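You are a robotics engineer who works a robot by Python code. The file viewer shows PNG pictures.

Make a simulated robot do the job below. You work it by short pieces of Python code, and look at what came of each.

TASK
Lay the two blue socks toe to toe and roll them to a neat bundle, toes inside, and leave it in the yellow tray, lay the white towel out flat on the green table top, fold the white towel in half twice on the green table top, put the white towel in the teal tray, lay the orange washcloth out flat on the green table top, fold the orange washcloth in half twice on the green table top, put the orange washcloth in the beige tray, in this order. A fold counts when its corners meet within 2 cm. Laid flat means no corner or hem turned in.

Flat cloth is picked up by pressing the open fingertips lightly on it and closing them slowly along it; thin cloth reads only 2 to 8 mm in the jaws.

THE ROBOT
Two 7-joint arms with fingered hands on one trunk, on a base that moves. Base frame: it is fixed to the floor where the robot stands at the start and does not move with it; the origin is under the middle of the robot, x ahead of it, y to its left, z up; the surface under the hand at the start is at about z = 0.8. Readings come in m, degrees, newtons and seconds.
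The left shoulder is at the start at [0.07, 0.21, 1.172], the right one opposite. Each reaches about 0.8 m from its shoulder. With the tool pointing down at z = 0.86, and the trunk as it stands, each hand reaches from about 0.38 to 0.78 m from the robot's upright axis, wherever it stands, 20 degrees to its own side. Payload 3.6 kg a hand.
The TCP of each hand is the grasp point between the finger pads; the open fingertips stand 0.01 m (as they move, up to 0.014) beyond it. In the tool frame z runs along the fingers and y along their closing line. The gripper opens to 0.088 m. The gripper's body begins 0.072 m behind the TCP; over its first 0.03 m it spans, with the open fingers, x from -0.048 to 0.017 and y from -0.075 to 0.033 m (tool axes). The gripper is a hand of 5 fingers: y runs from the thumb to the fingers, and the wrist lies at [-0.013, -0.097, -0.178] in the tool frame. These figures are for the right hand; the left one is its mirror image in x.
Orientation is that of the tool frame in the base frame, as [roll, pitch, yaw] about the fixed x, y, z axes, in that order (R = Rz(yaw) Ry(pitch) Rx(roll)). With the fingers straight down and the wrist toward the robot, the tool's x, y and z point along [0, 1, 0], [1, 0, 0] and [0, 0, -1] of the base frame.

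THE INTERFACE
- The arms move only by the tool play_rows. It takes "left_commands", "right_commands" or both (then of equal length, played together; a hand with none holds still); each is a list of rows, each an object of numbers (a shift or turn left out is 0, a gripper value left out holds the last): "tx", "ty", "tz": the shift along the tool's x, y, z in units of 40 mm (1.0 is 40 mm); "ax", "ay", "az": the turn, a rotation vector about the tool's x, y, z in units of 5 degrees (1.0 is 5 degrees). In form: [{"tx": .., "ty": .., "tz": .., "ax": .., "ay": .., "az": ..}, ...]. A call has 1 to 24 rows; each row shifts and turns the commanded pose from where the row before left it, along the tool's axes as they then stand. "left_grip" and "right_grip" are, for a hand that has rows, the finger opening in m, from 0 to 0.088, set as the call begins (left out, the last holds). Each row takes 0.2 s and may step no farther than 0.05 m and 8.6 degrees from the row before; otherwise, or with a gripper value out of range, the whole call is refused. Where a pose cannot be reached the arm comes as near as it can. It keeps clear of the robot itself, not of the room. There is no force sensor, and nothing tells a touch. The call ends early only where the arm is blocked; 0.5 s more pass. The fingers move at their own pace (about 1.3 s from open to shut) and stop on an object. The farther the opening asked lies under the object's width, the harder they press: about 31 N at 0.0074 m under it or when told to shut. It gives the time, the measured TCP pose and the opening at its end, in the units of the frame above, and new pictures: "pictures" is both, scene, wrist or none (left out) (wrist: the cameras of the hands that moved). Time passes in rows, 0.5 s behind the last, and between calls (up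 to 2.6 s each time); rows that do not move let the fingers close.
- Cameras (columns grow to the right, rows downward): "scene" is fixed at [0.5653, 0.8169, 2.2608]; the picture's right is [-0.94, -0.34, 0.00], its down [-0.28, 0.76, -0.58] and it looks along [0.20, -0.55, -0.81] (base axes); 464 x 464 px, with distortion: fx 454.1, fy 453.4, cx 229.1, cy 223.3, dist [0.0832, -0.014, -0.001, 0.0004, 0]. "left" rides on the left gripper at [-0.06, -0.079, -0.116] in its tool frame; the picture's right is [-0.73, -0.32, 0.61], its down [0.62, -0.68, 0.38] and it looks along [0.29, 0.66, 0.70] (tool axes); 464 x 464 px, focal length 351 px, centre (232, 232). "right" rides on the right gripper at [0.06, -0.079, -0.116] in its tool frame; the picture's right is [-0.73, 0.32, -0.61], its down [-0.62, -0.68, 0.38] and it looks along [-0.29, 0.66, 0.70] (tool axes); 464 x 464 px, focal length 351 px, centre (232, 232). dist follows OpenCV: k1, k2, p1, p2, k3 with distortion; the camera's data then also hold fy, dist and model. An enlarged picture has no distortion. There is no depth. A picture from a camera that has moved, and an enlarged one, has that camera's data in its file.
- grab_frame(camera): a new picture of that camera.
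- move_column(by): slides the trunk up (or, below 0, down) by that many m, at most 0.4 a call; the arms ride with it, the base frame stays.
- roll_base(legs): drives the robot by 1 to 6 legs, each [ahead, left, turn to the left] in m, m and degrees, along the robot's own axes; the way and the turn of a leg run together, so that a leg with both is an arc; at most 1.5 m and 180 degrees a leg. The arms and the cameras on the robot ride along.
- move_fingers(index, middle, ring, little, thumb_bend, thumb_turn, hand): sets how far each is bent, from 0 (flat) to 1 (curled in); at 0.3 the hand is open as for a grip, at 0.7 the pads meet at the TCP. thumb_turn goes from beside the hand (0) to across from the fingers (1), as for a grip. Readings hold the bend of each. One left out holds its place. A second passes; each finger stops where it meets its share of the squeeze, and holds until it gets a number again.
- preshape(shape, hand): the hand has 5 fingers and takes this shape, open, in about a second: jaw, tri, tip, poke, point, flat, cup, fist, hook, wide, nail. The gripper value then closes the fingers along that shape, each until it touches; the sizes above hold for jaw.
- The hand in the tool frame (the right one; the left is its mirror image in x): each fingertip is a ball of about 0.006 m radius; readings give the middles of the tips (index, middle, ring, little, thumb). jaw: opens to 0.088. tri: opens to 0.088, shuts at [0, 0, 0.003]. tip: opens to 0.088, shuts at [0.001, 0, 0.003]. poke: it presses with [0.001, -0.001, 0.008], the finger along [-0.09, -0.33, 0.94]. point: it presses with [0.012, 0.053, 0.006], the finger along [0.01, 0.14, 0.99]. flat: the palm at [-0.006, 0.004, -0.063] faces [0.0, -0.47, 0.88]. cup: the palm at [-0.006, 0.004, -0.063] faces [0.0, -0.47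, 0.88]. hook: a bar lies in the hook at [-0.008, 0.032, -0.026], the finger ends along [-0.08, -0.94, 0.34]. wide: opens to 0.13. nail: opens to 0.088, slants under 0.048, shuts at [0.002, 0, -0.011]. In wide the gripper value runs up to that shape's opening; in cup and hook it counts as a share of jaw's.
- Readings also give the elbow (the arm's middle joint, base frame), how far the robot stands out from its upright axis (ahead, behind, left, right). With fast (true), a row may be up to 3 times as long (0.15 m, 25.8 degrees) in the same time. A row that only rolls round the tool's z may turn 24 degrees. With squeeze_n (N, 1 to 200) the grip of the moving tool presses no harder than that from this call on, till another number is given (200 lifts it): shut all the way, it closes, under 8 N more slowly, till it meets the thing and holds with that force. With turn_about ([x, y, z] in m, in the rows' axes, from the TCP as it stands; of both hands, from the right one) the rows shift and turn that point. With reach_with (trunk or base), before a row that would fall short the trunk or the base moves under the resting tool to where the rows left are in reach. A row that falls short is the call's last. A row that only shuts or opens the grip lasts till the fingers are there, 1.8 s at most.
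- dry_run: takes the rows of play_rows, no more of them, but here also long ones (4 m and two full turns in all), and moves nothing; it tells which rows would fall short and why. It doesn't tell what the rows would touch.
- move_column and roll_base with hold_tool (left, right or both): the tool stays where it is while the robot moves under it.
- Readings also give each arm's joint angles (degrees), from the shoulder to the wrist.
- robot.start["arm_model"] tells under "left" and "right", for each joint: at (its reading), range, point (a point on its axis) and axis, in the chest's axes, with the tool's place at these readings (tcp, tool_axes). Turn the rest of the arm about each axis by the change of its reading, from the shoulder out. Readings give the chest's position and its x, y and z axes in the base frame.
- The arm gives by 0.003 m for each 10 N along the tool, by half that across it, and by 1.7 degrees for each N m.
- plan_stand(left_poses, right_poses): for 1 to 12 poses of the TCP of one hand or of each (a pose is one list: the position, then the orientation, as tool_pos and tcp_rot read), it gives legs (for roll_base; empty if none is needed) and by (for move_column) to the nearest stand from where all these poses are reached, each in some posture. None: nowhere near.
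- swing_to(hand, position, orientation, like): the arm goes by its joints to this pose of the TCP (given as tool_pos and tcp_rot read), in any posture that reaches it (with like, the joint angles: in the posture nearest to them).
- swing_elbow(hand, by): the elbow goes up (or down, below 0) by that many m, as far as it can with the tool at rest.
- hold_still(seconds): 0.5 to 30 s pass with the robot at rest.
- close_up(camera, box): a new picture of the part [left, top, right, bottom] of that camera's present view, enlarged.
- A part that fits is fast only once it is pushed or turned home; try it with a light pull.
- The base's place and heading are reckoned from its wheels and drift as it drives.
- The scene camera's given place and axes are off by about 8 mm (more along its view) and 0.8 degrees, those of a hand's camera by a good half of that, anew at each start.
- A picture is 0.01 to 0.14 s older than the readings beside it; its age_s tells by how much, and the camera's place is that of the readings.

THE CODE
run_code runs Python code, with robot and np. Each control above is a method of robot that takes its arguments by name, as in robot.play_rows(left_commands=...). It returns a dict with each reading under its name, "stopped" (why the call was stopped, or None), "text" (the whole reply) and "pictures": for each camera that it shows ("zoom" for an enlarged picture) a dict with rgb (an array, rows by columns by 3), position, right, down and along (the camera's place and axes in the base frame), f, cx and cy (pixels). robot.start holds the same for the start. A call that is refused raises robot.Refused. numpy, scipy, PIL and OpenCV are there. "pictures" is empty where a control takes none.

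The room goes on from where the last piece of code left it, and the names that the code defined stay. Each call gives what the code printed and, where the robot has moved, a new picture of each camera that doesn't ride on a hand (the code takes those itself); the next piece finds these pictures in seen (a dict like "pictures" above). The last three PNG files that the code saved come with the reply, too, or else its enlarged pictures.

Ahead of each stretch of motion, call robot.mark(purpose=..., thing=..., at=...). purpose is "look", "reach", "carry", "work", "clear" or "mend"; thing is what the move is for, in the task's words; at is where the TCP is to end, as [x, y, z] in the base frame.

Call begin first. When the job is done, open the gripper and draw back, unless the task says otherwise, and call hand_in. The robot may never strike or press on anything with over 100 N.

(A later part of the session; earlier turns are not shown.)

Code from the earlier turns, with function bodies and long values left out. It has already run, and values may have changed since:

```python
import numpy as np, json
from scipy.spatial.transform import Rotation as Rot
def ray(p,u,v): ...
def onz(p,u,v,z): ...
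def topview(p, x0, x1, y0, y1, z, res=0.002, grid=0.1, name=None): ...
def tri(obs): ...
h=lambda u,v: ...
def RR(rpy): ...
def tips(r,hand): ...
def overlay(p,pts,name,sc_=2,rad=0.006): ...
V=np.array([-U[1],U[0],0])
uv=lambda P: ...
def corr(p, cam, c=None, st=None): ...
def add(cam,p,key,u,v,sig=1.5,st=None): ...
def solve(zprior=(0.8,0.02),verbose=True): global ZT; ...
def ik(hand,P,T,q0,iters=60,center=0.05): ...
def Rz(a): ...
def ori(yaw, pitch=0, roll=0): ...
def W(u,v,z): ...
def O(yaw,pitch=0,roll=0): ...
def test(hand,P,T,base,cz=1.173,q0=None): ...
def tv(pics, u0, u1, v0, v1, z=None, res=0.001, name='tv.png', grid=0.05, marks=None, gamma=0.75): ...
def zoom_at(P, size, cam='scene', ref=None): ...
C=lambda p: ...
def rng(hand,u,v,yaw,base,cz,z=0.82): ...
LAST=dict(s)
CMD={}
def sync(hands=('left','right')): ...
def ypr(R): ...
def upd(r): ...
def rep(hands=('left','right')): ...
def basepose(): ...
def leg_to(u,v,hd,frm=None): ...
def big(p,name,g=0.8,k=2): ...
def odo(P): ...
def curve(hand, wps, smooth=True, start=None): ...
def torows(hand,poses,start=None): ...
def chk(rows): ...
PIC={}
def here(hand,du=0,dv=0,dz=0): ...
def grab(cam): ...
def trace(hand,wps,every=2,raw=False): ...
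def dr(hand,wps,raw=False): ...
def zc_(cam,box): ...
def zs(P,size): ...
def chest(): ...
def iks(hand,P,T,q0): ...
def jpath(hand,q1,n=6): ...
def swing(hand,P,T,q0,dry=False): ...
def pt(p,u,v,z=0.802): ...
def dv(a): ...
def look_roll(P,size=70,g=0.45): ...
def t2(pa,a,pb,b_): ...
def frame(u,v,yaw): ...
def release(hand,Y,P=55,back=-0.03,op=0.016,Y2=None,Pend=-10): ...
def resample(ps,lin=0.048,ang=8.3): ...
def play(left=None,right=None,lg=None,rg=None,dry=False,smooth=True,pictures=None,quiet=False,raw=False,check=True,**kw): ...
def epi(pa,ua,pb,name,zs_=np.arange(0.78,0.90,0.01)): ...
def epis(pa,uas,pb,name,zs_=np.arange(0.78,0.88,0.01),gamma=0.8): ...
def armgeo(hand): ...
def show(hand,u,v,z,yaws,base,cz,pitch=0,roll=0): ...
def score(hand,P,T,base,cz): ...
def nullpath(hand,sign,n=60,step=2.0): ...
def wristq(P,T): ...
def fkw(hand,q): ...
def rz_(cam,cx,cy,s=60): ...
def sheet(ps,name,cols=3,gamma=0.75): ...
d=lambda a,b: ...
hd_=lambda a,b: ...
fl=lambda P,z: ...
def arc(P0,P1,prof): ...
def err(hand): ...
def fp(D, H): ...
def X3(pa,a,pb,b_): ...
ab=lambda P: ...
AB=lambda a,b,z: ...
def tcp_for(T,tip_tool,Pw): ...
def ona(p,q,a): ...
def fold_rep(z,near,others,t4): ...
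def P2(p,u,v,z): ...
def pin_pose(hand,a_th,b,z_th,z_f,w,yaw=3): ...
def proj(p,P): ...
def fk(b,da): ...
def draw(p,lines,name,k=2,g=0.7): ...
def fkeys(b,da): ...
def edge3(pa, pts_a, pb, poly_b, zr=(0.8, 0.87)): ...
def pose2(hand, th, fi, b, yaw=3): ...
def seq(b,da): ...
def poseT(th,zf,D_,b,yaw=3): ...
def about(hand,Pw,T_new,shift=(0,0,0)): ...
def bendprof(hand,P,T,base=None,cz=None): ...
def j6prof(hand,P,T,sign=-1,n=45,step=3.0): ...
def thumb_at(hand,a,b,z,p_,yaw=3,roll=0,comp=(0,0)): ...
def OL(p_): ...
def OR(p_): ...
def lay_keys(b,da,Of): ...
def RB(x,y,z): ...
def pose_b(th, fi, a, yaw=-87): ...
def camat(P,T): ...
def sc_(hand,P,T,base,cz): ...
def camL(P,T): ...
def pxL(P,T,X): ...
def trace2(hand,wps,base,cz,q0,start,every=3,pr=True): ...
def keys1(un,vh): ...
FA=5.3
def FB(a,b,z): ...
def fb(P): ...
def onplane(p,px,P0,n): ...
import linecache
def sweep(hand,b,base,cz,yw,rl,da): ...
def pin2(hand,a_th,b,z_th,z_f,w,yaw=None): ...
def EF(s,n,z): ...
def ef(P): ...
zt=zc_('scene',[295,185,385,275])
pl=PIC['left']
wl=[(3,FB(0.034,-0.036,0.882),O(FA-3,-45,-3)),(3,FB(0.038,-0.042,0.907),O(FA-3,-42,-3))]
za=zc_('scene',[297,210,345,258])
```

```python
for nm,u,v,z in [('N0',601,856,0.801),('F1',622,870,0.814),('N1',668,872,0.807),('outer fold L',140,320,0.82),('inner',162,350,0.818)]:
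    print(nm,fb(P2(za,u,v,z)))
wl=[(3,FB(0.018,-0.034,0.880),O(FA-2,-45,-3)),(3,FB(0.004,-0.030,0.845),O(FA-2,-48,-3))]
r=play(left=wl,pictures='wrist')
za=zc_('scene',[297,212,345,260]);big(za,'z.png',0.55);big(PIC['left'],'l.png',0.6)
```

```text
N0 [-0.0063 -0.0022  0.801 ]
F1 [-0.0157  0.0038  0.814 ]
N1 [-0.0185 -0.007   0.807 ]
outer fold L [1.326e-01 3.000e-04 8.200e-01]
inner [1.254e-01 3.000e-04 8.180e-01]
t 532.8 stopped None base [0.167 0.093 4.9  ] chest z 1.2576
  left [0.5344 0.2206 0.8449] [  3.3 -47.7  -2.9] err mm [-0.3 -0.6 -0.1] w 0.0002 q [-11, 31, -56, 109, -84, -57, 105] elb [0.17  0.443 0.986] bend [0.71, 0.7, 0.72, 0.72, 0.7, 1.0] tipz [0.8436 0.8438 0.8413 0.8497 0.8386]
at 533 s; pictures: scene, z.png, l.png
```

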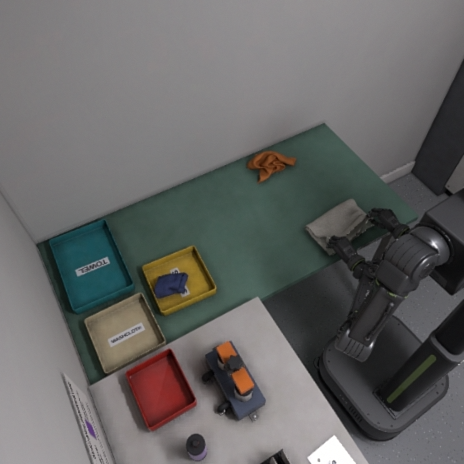

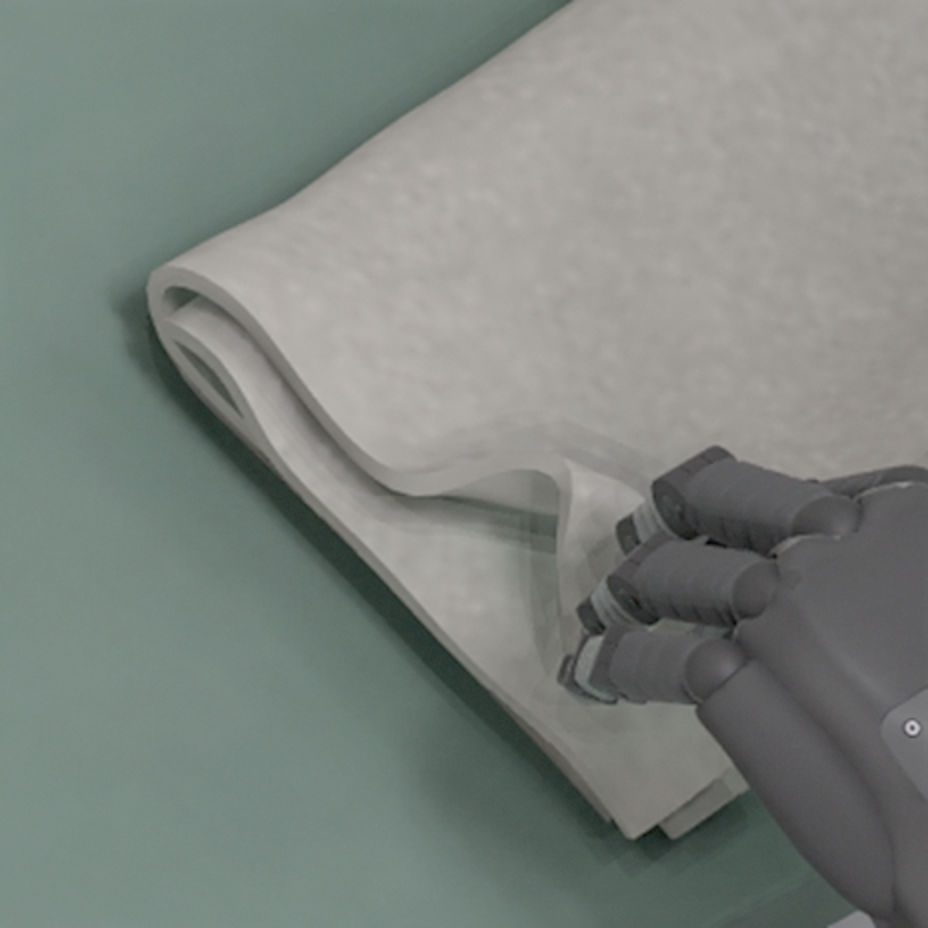

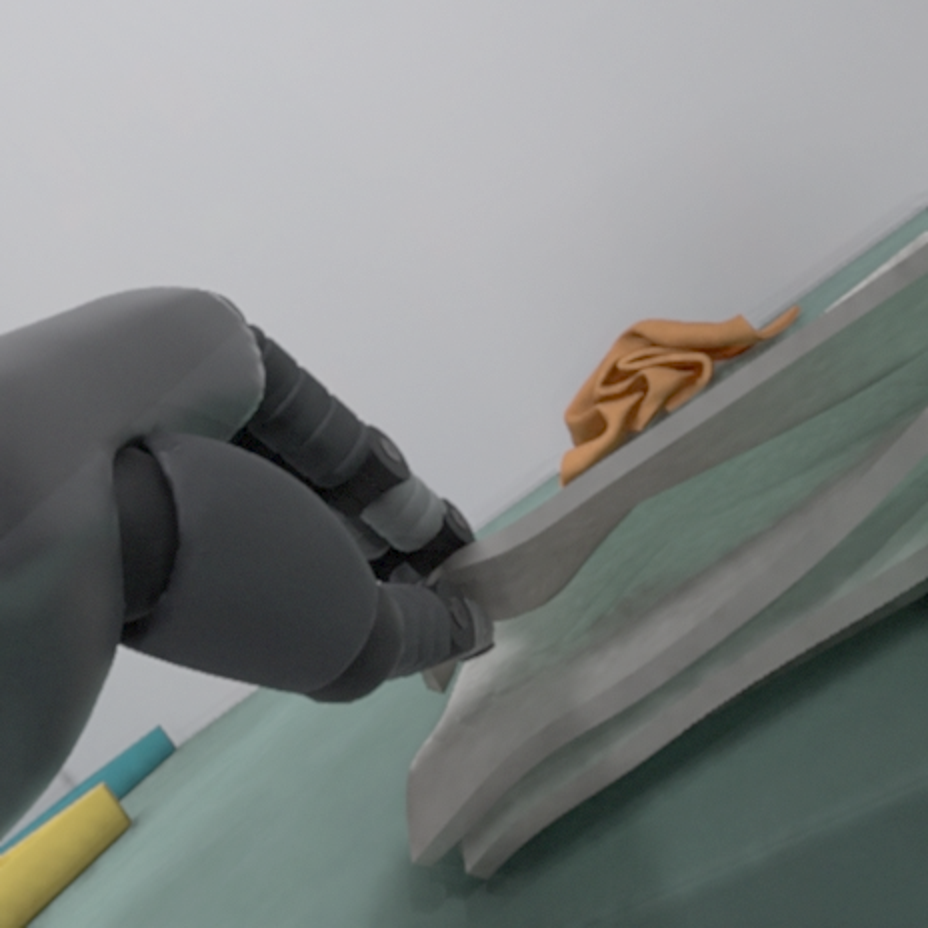

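```python
for nm,u,v,z in [('N0',610,822,0.801),('F1',632,838,0.814),('N1',674,839,0.807),('outer fold L',147,292,0.818),('inner',168,325,0.816)]:
    print(nm,fb(P2(za,u,v,z)))
```

```text
N0 [-0.0082 -0.0027  0.801 ]
F1 [-0.018   0.0034  0.814 ]
N1 [-0.0202 -0.007   0.807 ]
outer fold L [ 1.309e-01 -1.000e-04  8.180e-01]
inner [1.233e-01 5.000e-04 8.160e-01]
at 533 s; pictures: none, as the robot has not moved
```

```python
PL,TL=CMD['left'];PR,TR=CMD['right']
wl=[(2,PL,TL),(4,PL-0.035*TL[:,2],TL),(4,FB(-0.01,0.03,0.93),O(FA-14,-22,-5))]
wr=[(2,PR,TR),(4,PR-0.04*TR[:,2],TR),(4,FB(-0.005,-0.24,0.93),O(FA+14,-22,5))]
robot.mark(purpose='clear',thing='white towel',at=wl[-1][1].tolist())
r=play(left=wl,right=wr,lg=0.028,rg=0.028,pictures='wrist')
zt=zc_('scene',[295,185,385,275]);big(zt,'s.png',0.6);big(PIC['left'],'l.png',0.6);big(PIC['right'],'r.png',0.6)
```

```text
t 536.1 stopped None base [0.167 0.093 4.9  ] chest z 1.2578
  left [0.5142 0.2799 0.9284] [ -8.8 -21.9  -5.2] err mm [-1.1  0.2 -1.6] w 0.0295 q [-4, 62, -46, 142, -19, -54, 74] elb [0.205 0.568 1.095] bend [0.57, 0.57, 0.58, 0.58, 0.56, 1.0] tipz [0.9334 0.932  0.9337 0.9436 0.9182]
  right [0.5441 0.011  0.9292] [ 19.3 -22.    5.1] err mm [-1.1 -0.2 -0.8] w 0.0278 q [10, 56, -61, 141, -20, -62, 74] elb [ 0.325 -0.343  1.073] bend [0.58, 0.58, 0.57, 0.57, 0.58, 1.0] tipz [0.9342 0.9328 0.9346 0.9424 0.918 ]
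at 536 s; pictures: scene, s.png, l.png, r.png
```

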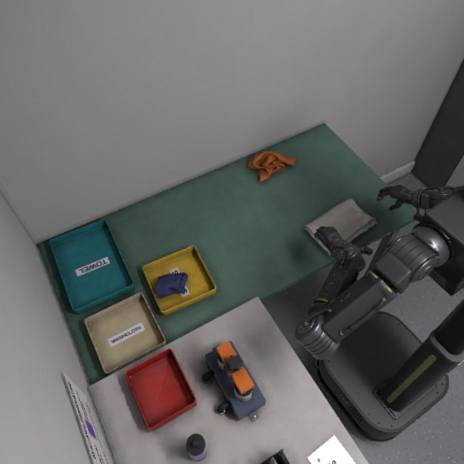

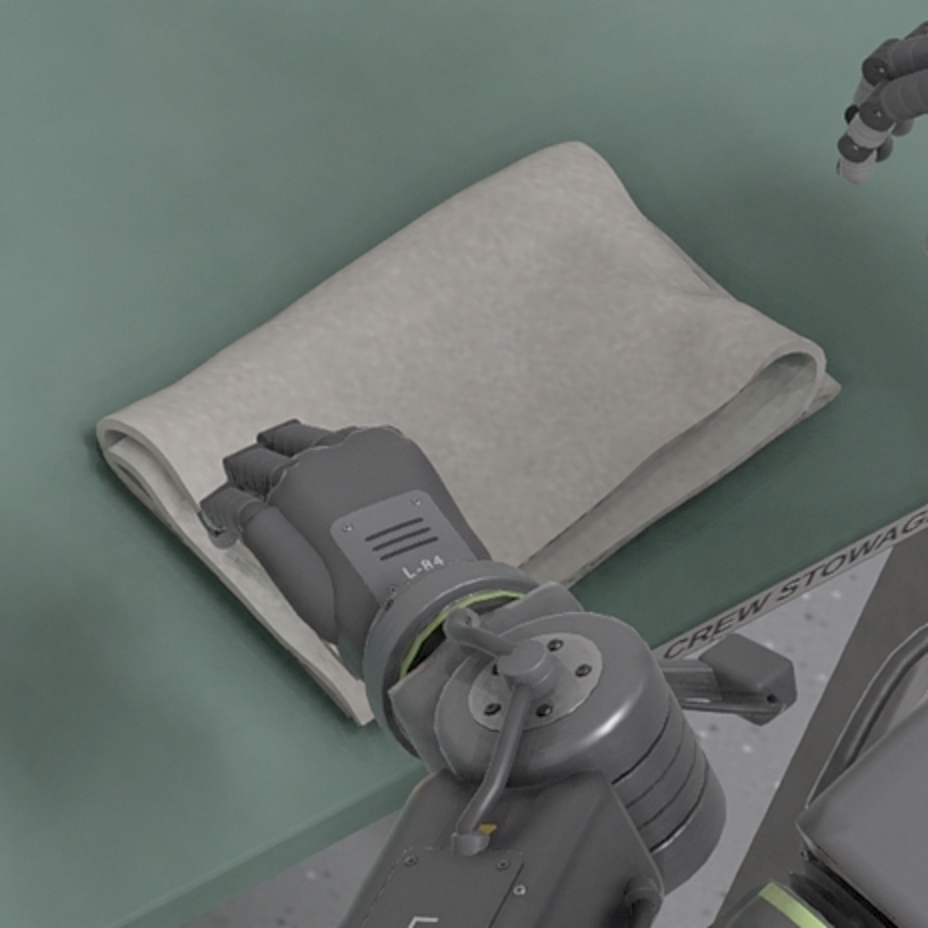

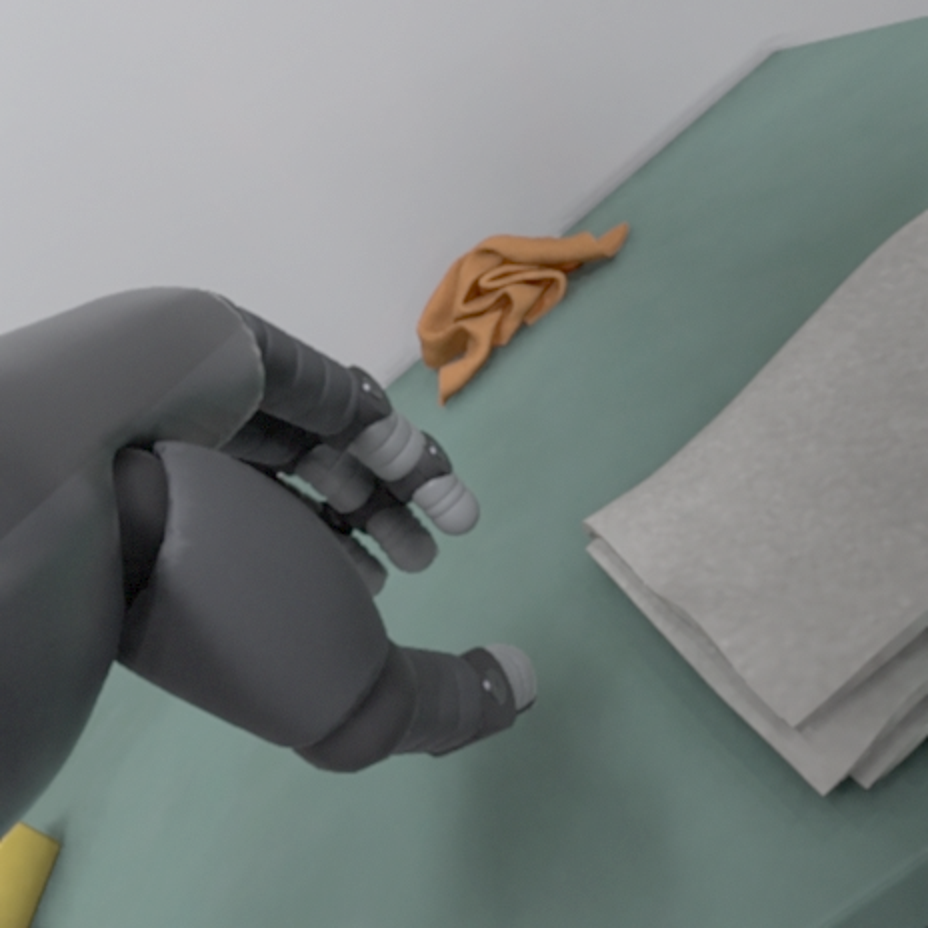

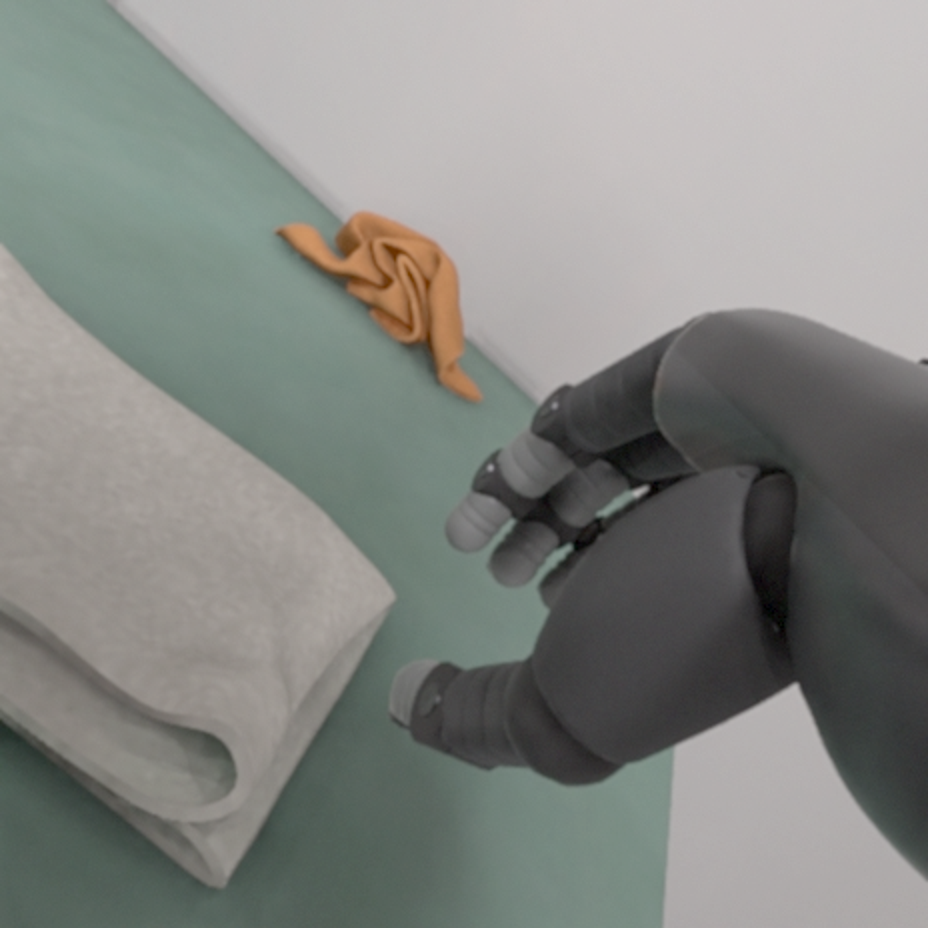

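```python
zl=zc_('left',[370,320,464,414]);big(zl,'l.png',0.55)
pl=PIC['left']
print('F0',[fb(P2(pl,796,724,z)) for z in (0.818,0.822,0.826)])
print('F1',[fb(P2(pl,824,793,z)) for z in (0.808,0.812,0.816)])
print('N1',[fb(P2(pl,868,786,z)) for z in (0.802,0.806)])
print(fb(pl['position']))
```

```text
F0 [array([-0.0033, -0.007 ,  0.818 ]), array([-0.0061, -0.0067,  0.822 ]), array([-0.0088, -0.0064,  0.826 ])]
F1 [array([-1.65e-02,  3.00e-04,  8.08e-01]), array([-1.89e-02,  5.00e-04,  8.12e-01]), array([-2.12e-02,  6.00e-04,  8.16e-01])]
N1 [array([-0.019 , -0.0098,  0.802 ]), array([-0.0212, -0.0095,  0.806 ])]
[-0.1331  0.0063  1.0084]
at 536 s; pictures: l.png
```

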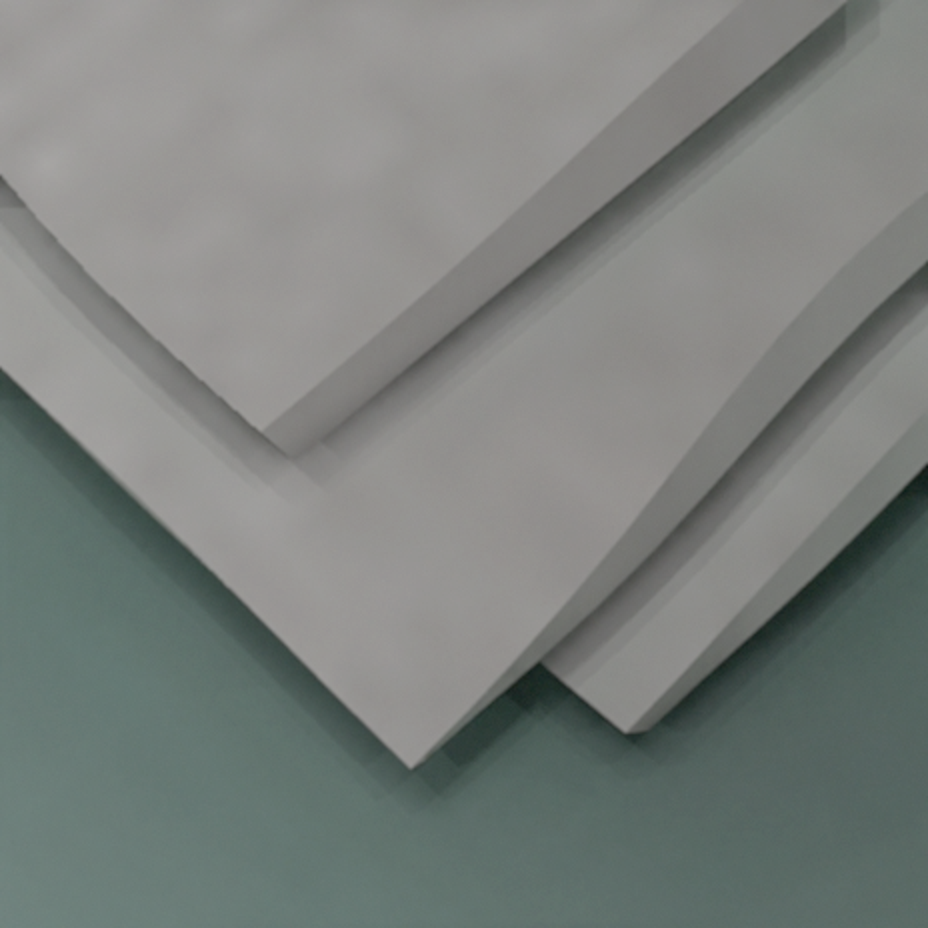

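```python
pr=PIC['right']
zr=zc_('right',[40,330,170,460]);big(zr,'r.png',0.55)
zb=zc_('scene',[355,205,385,235]);big(zb,'z.png',0.55)
for nm,a,b in [('top loop tip',(243,785),(822,365)),('top loop top',(190,722),(790,345)),('bottom tip',(222,885),(840,388))]:
    X,e=X3(pr,h(*a),zt,h(*b));print(nm,fb(X),e)
epis(zr,[(720,430),(540,110),(500,560)],zb,'e.png',zs_=np.arange(0.81,0.86,0.005))
```

```text
top loop tip [-0.0018 -0.2337  0.8332] 0.0023
top loop top [-8.000e-04 -2.142e-01  8.482e-01] 0.0047
bottom tip [-0.0052 -0.2502  0.8043] 0.0006
at 536 s; pictures: r.png, z.png, e.png
```

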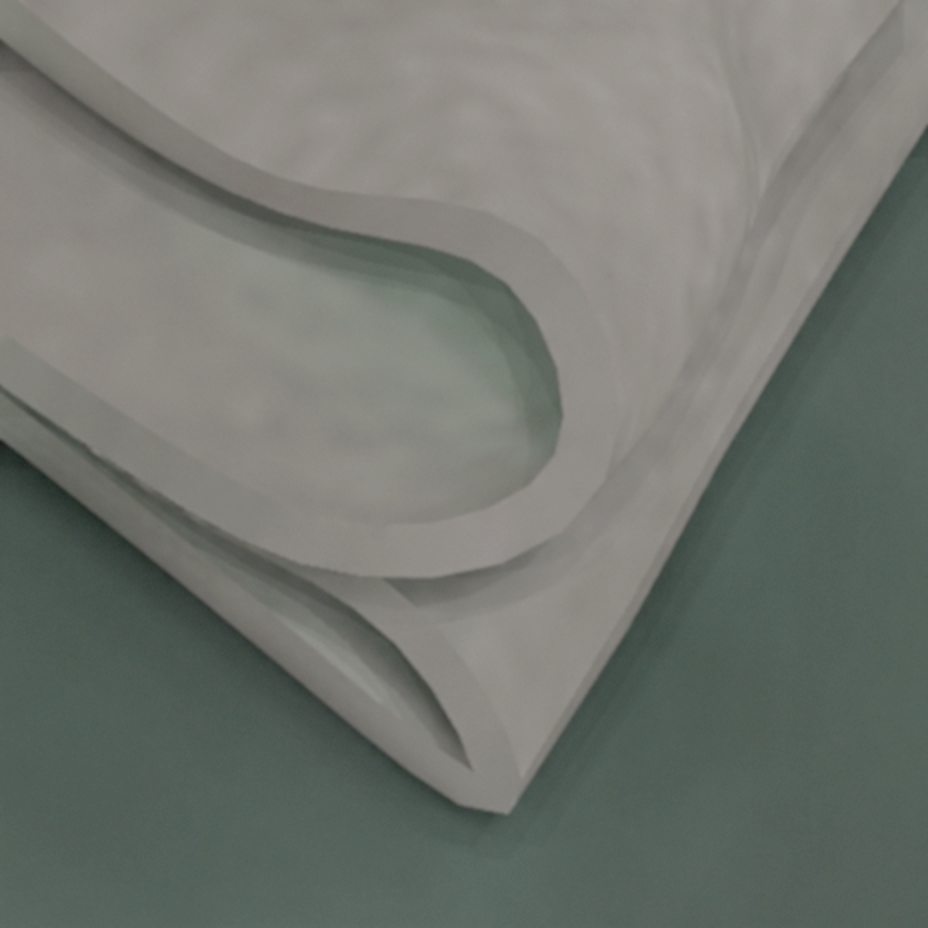

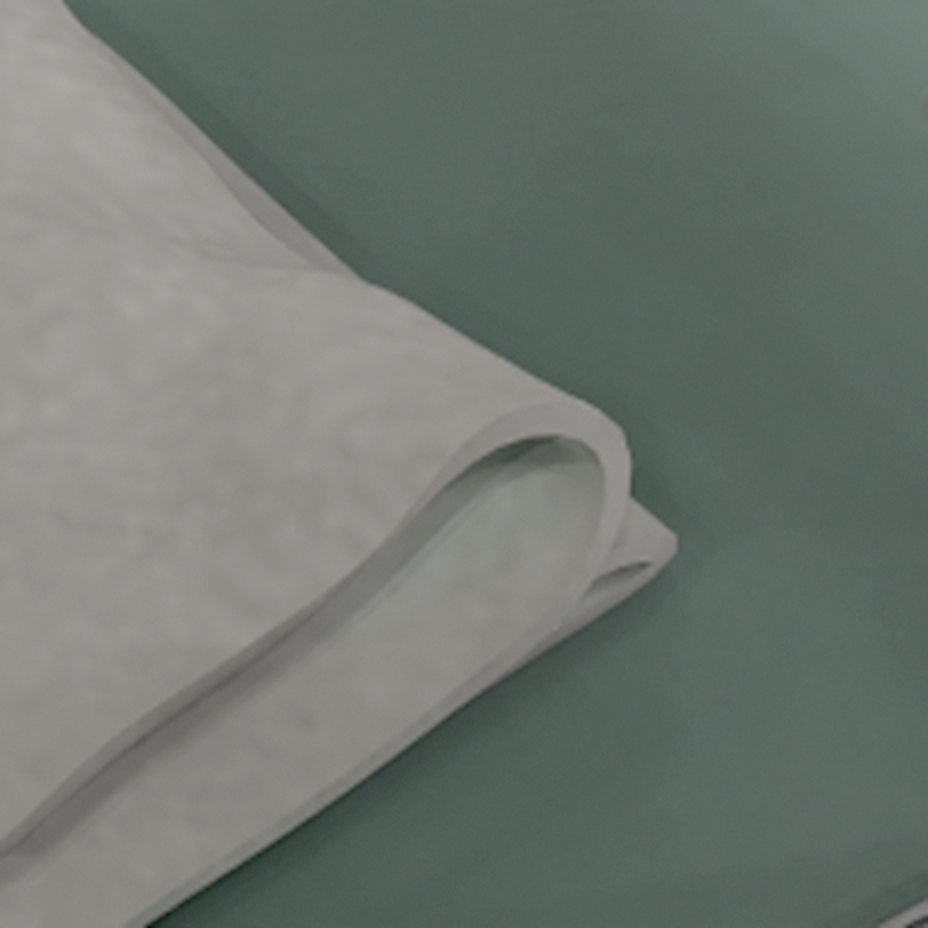

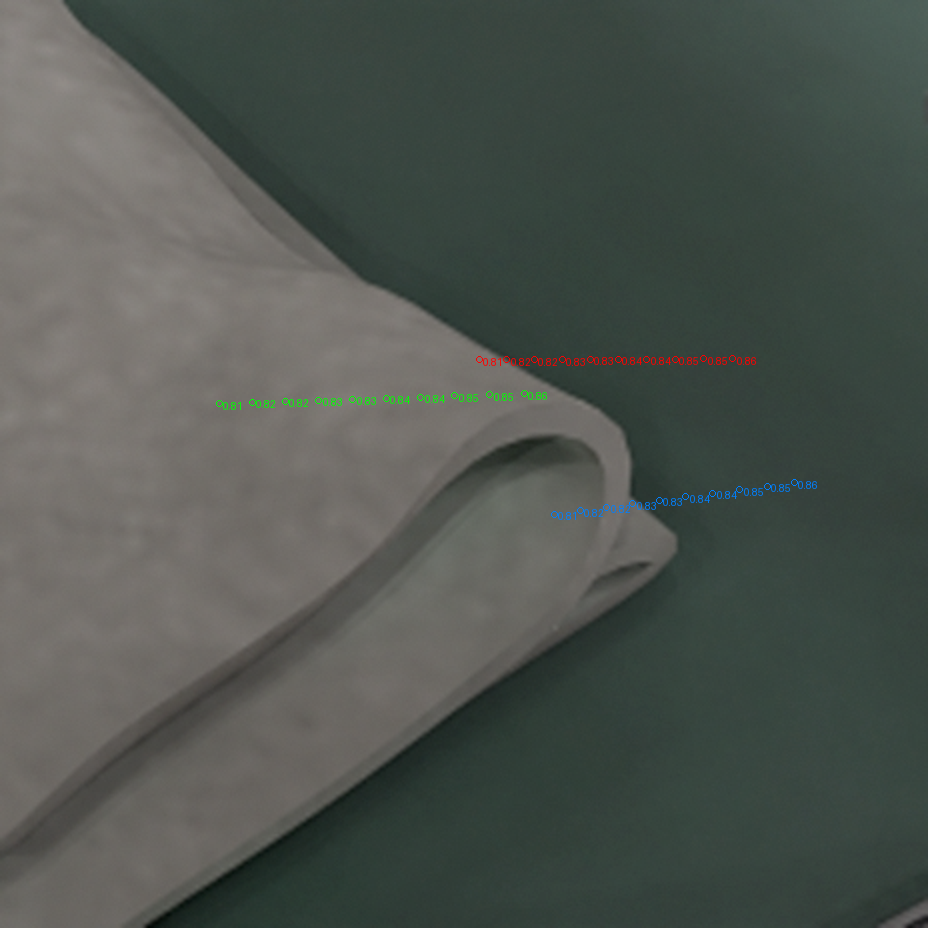

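```python
T=O(FA+8,-6,0)
Pp=tcp_for(T,[0,-0.0202,0.003],FB(0.012,-0.224,0.829))
wr=[(4,Pp+W(0,0,0.04),T),(3,Pp,T),(2,Pp,T),(3,Pp+W(0,0,0.04),T),(4,FB(0.02,-0.27,0.93),O(FA+14,-15,5))]
trace('right',wr,every=4)
robot.mark(purpose='work',thing='white towel',at=Pp.tolist())
r=play(right=wr,pictures='wrist')
zt=zc_('scene',[295,185,385,275]);big(zt,'s.png',0.6);big(PIC['right'],'r.png',0.6)
```

```text
4 [ 17.  39. -57. 126.  -1. -75.  59.] 0.0 0.0 elb [ 0.358 -0.275  1.021] wr [ 0.471 -0.005  1.041]
8 [ 11.  36. -54. 120.  -6. -68.  57.] 0.0 0.0 elb [ 0.334 -0.264  1.005] wr [ 0.471 -0.005  1.001]
12 [  9.  35. -48. 126.  -3. -75.  51.] 0.0 0.0 elb [ 0.329 -0.258  1.   ] wr [ 0.471 -0.005  1.041]
16 [  1.  53. -38. 138.   3. -59.  55.] 0.0 0.0 elb [ 0.302 -0.339  1.061] wr [ 0.449 -0.086  1.075]
t 539.9 stopped None base [0.167 0.093 4.9  ] chest z 1.2581
  right [ 0.5718 -0.0177  0.9289] [ 19.2 -14.9   5.2] err mm [-1.  -1.4 -1.1] w 0.0278 q [16, 61, -56, 139, 0, -59, 69] elb [ 0.341 -0.358  1.098] bend [0.58, 0.58, 0.57, 0.57, 0.58, 1.0] tipz [0.9316 0.93   0.9317 0.94   0.9201]
at 540 s; pictures: scene, s.png, r.png
```

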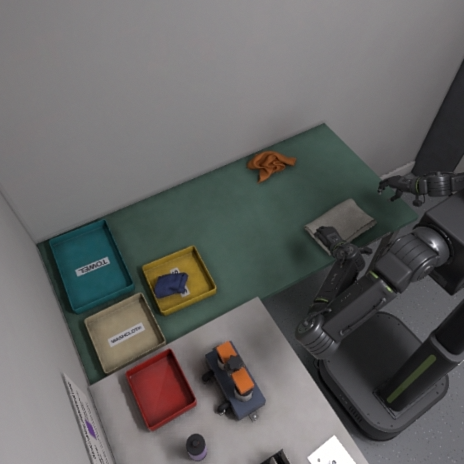

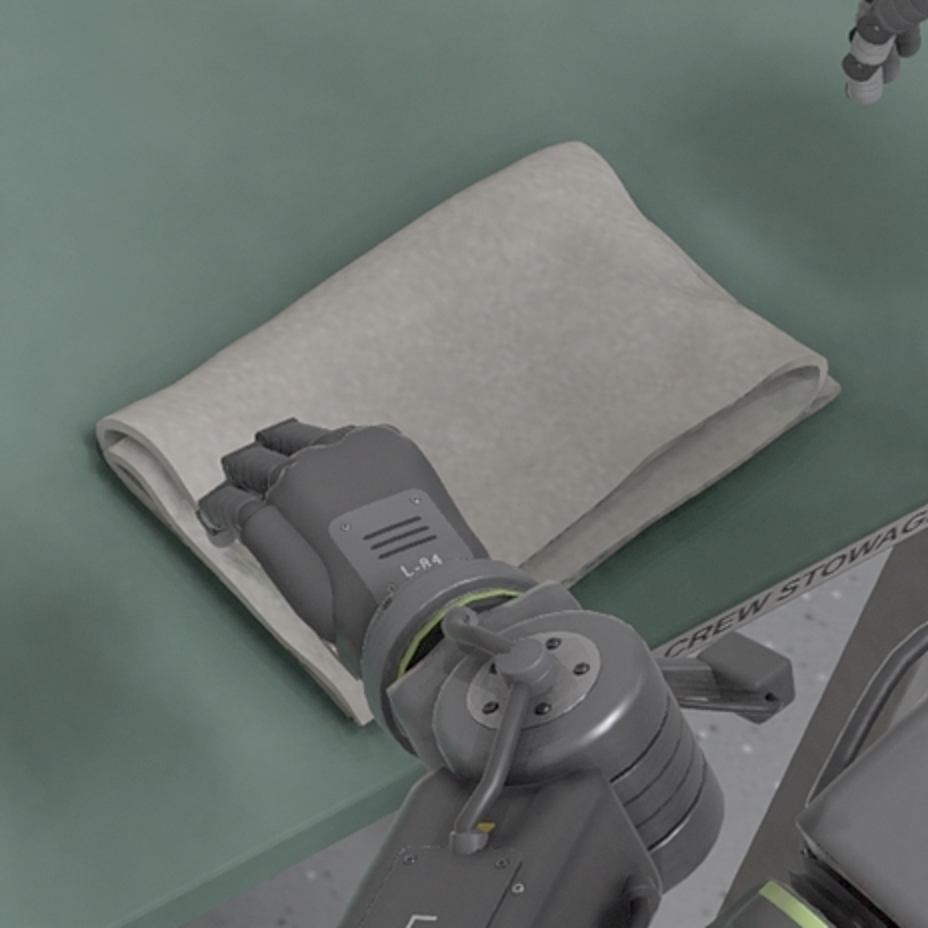

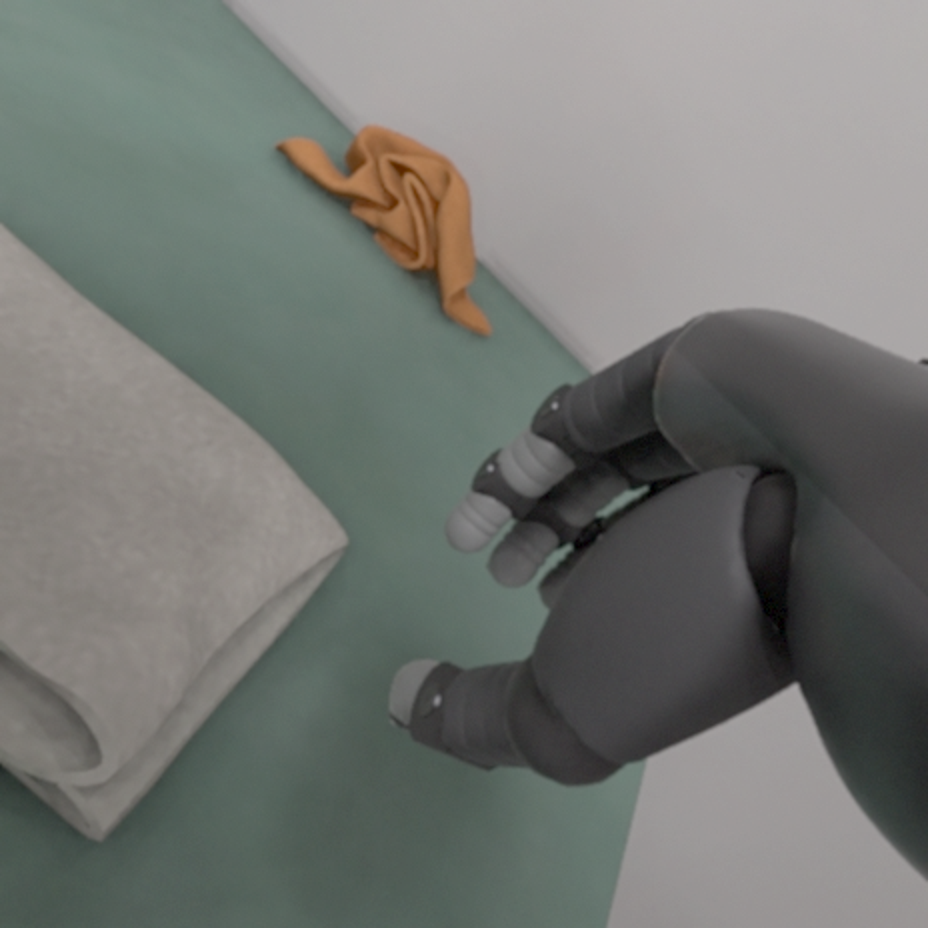

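```python
pr=PIC['right']
for nm,a,b in [('top loop tip',(108,772),(826,366)),('bottom tip',(99,838),(840,388)),('far right',(347,541),(583,143))]:
    X,e=X3(pr,h(*a),zt,h(*b));print(nm,fb(X),e)
print('loop silhouette (scene)',[fb(P2(zt,*p,0.82)).tolist() for p in [(105,417),(180,380),(260,325),(340,272),(440,205),(520,160)]])
print('loop silhouette (right)',[fb(P2(pr,*p,0.822)).tolist() for p in [(0,224),(110,320),(230,415),(300,487)]])
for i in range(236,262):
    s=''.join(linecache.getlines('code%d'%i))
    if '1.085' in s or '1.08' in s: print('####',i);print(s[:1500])
```

```text
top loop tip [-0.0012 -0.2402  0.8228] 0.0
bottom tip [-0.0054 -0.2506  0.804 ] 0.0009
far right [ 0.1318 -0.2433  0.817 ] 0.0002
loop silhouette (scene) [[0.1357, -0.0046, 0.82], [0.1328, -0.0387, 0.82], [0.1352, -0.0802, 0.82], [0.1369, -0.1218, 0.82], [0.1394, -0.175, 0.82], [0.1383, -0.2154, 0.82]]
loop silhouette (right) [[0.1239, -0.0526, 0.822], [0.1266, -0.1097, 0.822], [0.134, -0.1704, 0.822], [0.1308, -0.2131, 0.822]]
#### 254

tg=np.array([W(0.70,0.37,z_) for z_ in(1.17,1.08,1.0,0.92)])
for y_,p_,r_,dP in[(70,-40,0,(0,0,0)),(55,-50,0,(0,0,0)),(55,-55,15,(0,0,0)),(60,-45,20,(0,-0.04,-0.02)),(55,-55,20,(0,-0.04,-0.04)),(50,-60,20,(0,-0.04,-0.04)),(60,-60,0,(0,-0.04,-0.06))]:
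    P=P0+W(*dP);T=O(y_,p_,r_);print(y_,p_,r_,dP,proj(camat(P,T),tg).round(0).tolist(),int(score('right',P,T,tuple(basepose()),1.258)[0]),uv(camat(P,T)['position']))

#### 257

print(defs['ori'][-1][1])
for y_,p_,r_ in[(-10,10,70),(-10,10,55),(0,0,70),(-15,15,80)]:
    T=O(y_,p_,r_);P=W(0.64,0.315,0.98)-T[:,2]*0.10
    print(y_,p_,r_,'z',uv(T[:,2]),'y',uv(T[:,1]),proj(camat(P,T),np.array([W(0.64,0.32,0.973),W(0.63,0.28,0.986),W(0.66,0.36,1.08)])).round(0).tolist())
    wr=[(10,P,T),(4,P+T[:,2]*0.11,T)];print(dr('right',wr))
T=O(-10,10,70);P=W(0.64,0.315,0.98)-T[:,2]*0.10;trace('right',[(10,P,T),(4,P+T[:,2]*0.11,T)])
at 540 s; pictures: none, as the robot has not moved
```

```python
PT=zc_('scene',[30,200,240,410]);big(PT,'s.png')
tv([PT],0.46,1.14,0.55,1.2,z=0.835,res=0.0008)
```

```text
at 540 s; pictures: s.png, tv.png
```

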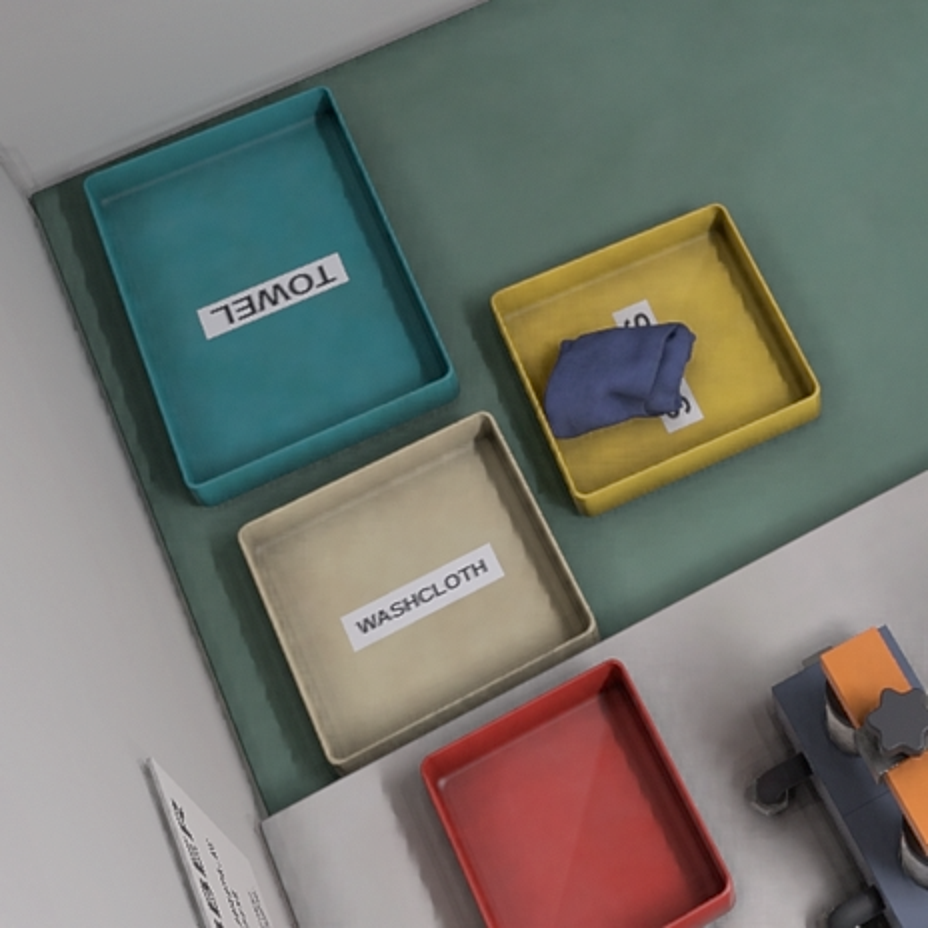

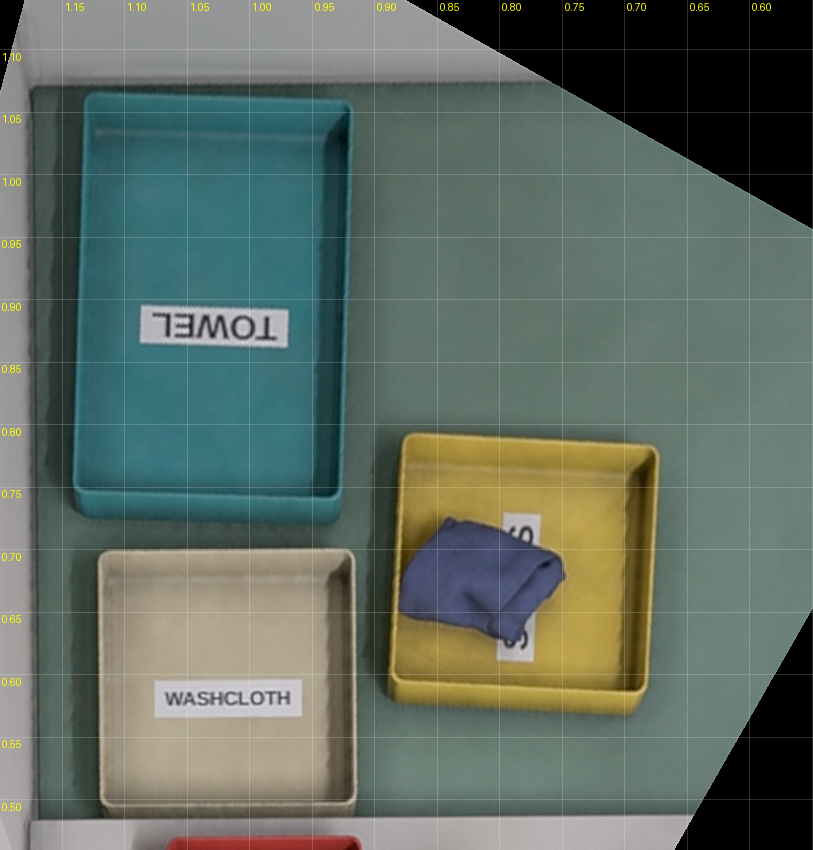

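```python
Cc=FB(0.060,-0.125,0.826);print('centre',uv(Cc))
def chk1(hand,P,T,base,cz,q0):
    Rb=Rz(base[2]-40);c=W(base[0],base[1],cz)
    q,ep,er,pts=ik(hand,Rb.T@(P-c),Rb.T@T,q0)
    s=sc_(hand,P,T,base,cz)
    return q.round(0).astype(int).tolist(),round(float(ep),3),'elb',uv(c+Rb@pts[3]).tolist(),'bend',round(s[0]),round(float(s[1]),3)
qL=[0,35,-60,110,-70,-60,100];qR=LAST['right_joint angles']
for base in [(0.167,0.093,5),(0.10,0.08,3),(0.10,0.04,3),(0.07,0.08,0)]:
  for cz in (1.258,1.19):
    print(base,cz)
    print('  L clamp',chk1('left',W(0.465,0.15,0.82),O(-10,-58),base,cz,qL))
    print('  R',[chk1('right',P,T,base,cz,qR)[-2:] for P,T in [(Cc,O(0,0)),(W(0.575,0.13,0.826),O(75,0))]])
print('tray')
for base in [(0.48,0.30,0),(0.46,0.28,10)]:
  for cz in (1.258,1.19,1.12):
    print(base,cz)
    for P,T in [(W(1.0,1.03,1.06),O(10,-25)),(W(0.92,1.03,0.95),O(10,-35)),(W(0.83,1.03,0.85),O(10,-42)),(W(0.83,1.03,0.85),O(0,-42))]:
        print('   ',chk1('left',P,T,base,cz,[60,80,-90,70,20,-60,40]))
```

```text
centre [0.599 0.132 0.826]
(0.167, 0.093, 5) 1.258
  L clamp ([-11, 28, -67, 96, -111, -61, 121], 0.0, 'elb', [0.161, 0.427, 0.978], 'bend', 999, 0.444)
  R [(58, 0.423), (7, 0.425)]
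(0.167, 0.093, 5) 1.19
  L clamp ([-14, 33, -66, 113, -105, -57, 108], 0.0, 'elb', [0.149, 0.449, 0.923], 'bend', 999, 0.379)
  R [(61, 0.386), (9, 0.388)]
(0.1, 0.08, 3) 1.258
  L clamp ([-4, 29, -65, 94, -104, -58, 122], 0.0, 'elb', [0.142, 0.419, 0.976], 'bend', 999, 0.451)
  R [(49, 0.479), (7, 0.487)]
(0.1, 0.08, 3) 1.19
  L clamp ([-7, 33, -62, 111, -96, -54, 109], 0.0, 'elb', [0.13, 0.44, 0.919], 'bend', 999, 0.387)
  R [(52, 0.446), (10, 0.455)]
(0.1, 0.04, 3) 1.258
  L clamp ([-5, 35, -64, 96, -104, -58, 127], 0.0, 'elb', [0.14, 0.408, 0.991], 'bend', 42, 0.444)
  R [(49, 0.5), (8, 0.501)]
(0.1, 0.04, 3) 1.19
  L clamp ([-8, 40, -60, 113, -96, -54, 114], 0.0, 'elb', [0.128, 0.431, 0.939], 'bend', 48, 0.379)
  R [(53, 0.47), (10, 0.47)]
(0.07, 0.08, 0) 1.258
  L clamp ([-3, 29, -62, 93, -102, -57, 123], 0.0, 'elb', [0.138, 0.416, 0.976], 'bend', 46, 0.455)
  R [(44, 0.509), (15, 0.521)]
(0.07, 0.08, 0) 1.19
  L clamp ([-6, 33, -58, 110, -94, -53, 109], 0.0, 'elb', [0.127, 0.438, 0.919], 'bend', 61, 0.393)
  R [(48, 0.479), (16, 0.491)]
tray
(0.48, 0.3, 0) 1.258
    ([47, 74, -40, 38, 124, -38, -56], 0.0, 'elb', [0.637, 0.802, 1.205], 'bend', 38, 0.585)
    ([48, 81, -99, 43, 55, 40, 53], 0.0, 'elb', [0.601, 0.81, 1.203], 'bend', 39, 0.577)
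    ([-44, 78, -13, 66, -80, -43, 172], 0.039, 'elb', [0.521, 0.811, 1.189], 'bend', 999, 0.61)
    ([71, 85, -147, 71, -72, -54, 172], 0.05, 'elb', [0.582, 0.816, 1.22], 'bend', 999, 0.637)
(0.48, 0.3, 0) 1.19
    ([66, 79, -58, 42, 120, -42, -47], 0.0, 'elb', [0.629, 0.809, 1.171], 'bend', 40, 0.58)
    ([52, 91, -90, 56, 40, 31, 61], 0.0, 'elb', [0.565, 0.819, 1.176], 'bend', 33, 0.555)
    ([166, 131, -137, 45, -48, 50, 82], 0.0, 'elb', [0.522, 0.755, 1.003], 'bend', 50, 0.575)
    ([170, 124, -147, 32, -39, 61, 75], 0.007, 'elb', [0.544, 0.775, 1.029], 'bend', 999, 0.603)
(0.48, 0.3, 0) 1.12
    ([83, 78, -60, 39, 106, -51, -40], 0.0, 'elb', [0.639, 0.806, 1.123], 'bend', 45, 0.583)
    ([10, 102, -51, 63, 44, 31, 65], 0.0, 'elb', [0.558, 0.817, 1.164], 'bend', 31, 0.54)
    ([141, 123, -137, 61, -24, 37, 84], 0.0, 'elb', [0.472, 0.781, 0.99], 'bend', 41, 0.545)
    ([159, 122, -137, 45, -42, 59, 86], 0.0, 'elb', [0.517, 0.783, 0.977], 'bend', 60, 0.575)
(0.46, 0.28, 10) 1.258
    ([76, 46, -41, 6, 107, -47, -70], 0.032, 'elb', [0.676, 0.744, 1.225], 'bend', 999, 0.625)
    ([58, 51, -102, 4, 32, 48, 76], 0.008, 'elb', [0.628, 0.748, 1.138], 'bend', 999, 0.608)
    ([30, 48, 13, 6, -48, 59, 62], 0.03, 'elb', [0.574, 0.75, 1.098], 'bend', 999, 0.63)
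    ([37, 50, -34, 2, -14, 67, 64], 0.058, 'elb', [0.593, 0.747, 1.105], 'bend', 999, 0.657)
(0.46, 0.28, 10) 1.19
    ([85, 48, -47, 7, 102, -50, -62], 0.024, 'elb', [0.673, 0.748, 1.19], 'bend', 999, 0.62)
    ([71, 68, -101, 35, 20, 34, 77], 0.0, 'elb', [0.57, 0.794, 1.14], 'bend', 40, 0.587)
    ([28, 63, -51, 25, 19, 49, 60], 0.0, 'elb', [0.534, 0.776, 1.058], 'bend', 999, 0.596)
    ([42, 55, -98, 2, 46, 70, 65], 0.023, 'elb', [0.578, 0.755, 1.04], 'bend', 999, 0.625)
(0.46, 0.28, 10) 1.12
    ([88, 54, -51, 22, 95, -53, -47], 0.027, 'elb', [0.648, 0.765, 1.132], 'bend', 999, 0.623)
    ([41, 68, -25, 46, 122, -38, -62], 0.0, 'elb', [0.542, 0.794, 1.044], 'bend', 36, 0.574)
    ([56, 81, -98, 49, 50, 43, 50], 0.0, 'elb', [0.499, 0.805, 1.072], 'bend', 42, 0.568)
    ([49, 69, -86, 23, 30, 62, 66], 0.0, 'elb', [0.543, 0.791, 1.032], 'bend', 999, 0.598)
at 540 s; pictures: none, as the robot has not moved
```

```python
def OY(yaw,pitch,phi,roll=0): return O(yaw,pitch,roll)@Rot.from_euler('y',phi,degrees=True).as_matrix()
wt=np.array([0.013,-0.097,-0.178]);ct=np.array([-0.06,-0.079,-0.116])
for phi in (-20,20): print(phi,uv(OY(0,-45,phi)@wt),uv(OY(0,-45,phi)@ct))
PH=20 if (OY(0,-45,20)@wt)@V<0 else -20
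for base in [(0.10,0.03,3),(0.10,0.0,3),(0.12,0.0,3)]:
    print(base,chk1('left',W(0.465,0.13,0.82),OY(-12,-58,PH),base,1.258,qL),[chk1('right',P,T,base,1.258,qR)[-2:] for P,T in [(Cc,O(0,0)),(W(0.575,0.13,0.826),O(75,0))]])
for cz in (1.17,1.13):
    base=(0.48,0.30,0)
    st=(W(0.92,0.62,1.09),OY(-5,-25,PH));q0=np.array(chk1('left',*st,base,cz,[40,50,-60,110,20,-50,50])[0])
    print(cz,q0)
    trace2('left',[(8,W(1.0,1.02,1.07),OY(0,-25,PH)),(4,W(0.93,1.02,0.96),OY(0,-33,PH)),(4,W(0.86,1.02,0.875),OY(0,-40,PH)),(2,W(0.84,1.02,0.85),OY(0,-42,PH))],base,cz,q0,st,every=2)
```

```text
-20 [-0.184  0.073  0.047] [-0.147 -0.017  0.036]
20 [-0.19  -0.049  0.053] [-0.118 -0.096  0.007]
(0.1, 0.03, 3) ([-14, 20, -52, 92, -110, -61, 109], 0.0, 'elb', [0.101, 0.325, 0.966], 'bend', 999, 0.459) [(49, 0.506), (8, 0.505)]
(0.1, 0.0, 3) ([-14, 24, -51, 94, -109, -61, 111], 0.0, 'elb', [0.098, 0.317, 0.973], 'bend', 999, 0.452) [(49, 0.524), (9, 0.518)]
(0.12, 0.0, 3) ([-17, 25, -50, 95, -111, -62, 112], 0.0, 'elb', [0.103, 0.319, 0.977], 'bend', 999, 0.447) [(51, 0.512), (6, 0.504)]
1.17 [ 53  87 -41 144  40 -76  52]
2 [ 45. 105. -46. 122.  44. -39.  45.] 0.0 0.0 elb [0.519 0.814 1.225]
4 [ 34. 103. -40.  95.  72. -23.  12.] 0.0 0.0 elb [0.538 0.815 1.223]
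6 [ 35.  91. -32.  71.  96. -28. -27.] 0.0 0.0 elb [0.572 0.819 1.177]
8 [ 38.  85. -28.  61.  96. -33. -36.] 0.0 0.0 elb [0.593 0.816 1.153]
10 [ 40.  94. -54.  68. 137. -13. -60.] 0.0 0.0 elb [0.561 0.82  1.181]
12 [ 133.  105. -140.   72.  140.  -13.  -78.] 0.0 0.0 elb [0.517 0.813 1.11 ]
14 [ 152.  124. -140.   72.  119.  -23.  -79.] 0.0 0.0 elb [0.495 0.777 1.022]
16 [ 158.  134. -134.   68.  120.  -31.  -92.] 0.0 0.0 elb [0.492 0.745 0.976]
18 [ 160.  138. -132.   65.  124.  -36. -102.] 0.0 0.0 elb [0.492 0.731 0.961]
1.13 [ 73  86 -52 144  47 -80  50]
2 [ 66. 101. -55. 121.  54. -48.  31.] 0.0 0.0 elb [0.523 0.818 1.159]
4 [ 63.  98. -54.  94.  75. -36.   1.] 0.0 0.0 elb [0.54  0.819 1.152]
6 [ 65.  89. -52.  70.  91. -37. -26.] 0.0 0.0 elb [0.579 0.819 1.135]
8 [ 66.  85. -50.  60.  94. -39. -35.] 0.0 0.0 elb [0.598 0.816 1.127]
10 [ 56.  95. -61.  69. 117. -20. -44.] 0.0 0.0 elb [0.556 0.82  1.141]
12 [ 109.  103. -118.   75.  139.  -12.  -71.] 0.0 0.0 elb [0.512 0.817 1.102]
14 [ 139.  118. -134.   76.  125.  -19.  -74.] 0.0 0.0 elb [0.482 0.793 1.023]
16 [ 151.  131. -132.   74.  120.  -28.  -84.] 0.0 0.0 elb [0.475 0.759 0.96 ]
18 [ 154.  136. -130.   72.  123.  -33.  -93.] 0.0 0.0 elb [0.474 0.741 0.938]
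at 540 s; pictures: none, as the robot has not moved
```

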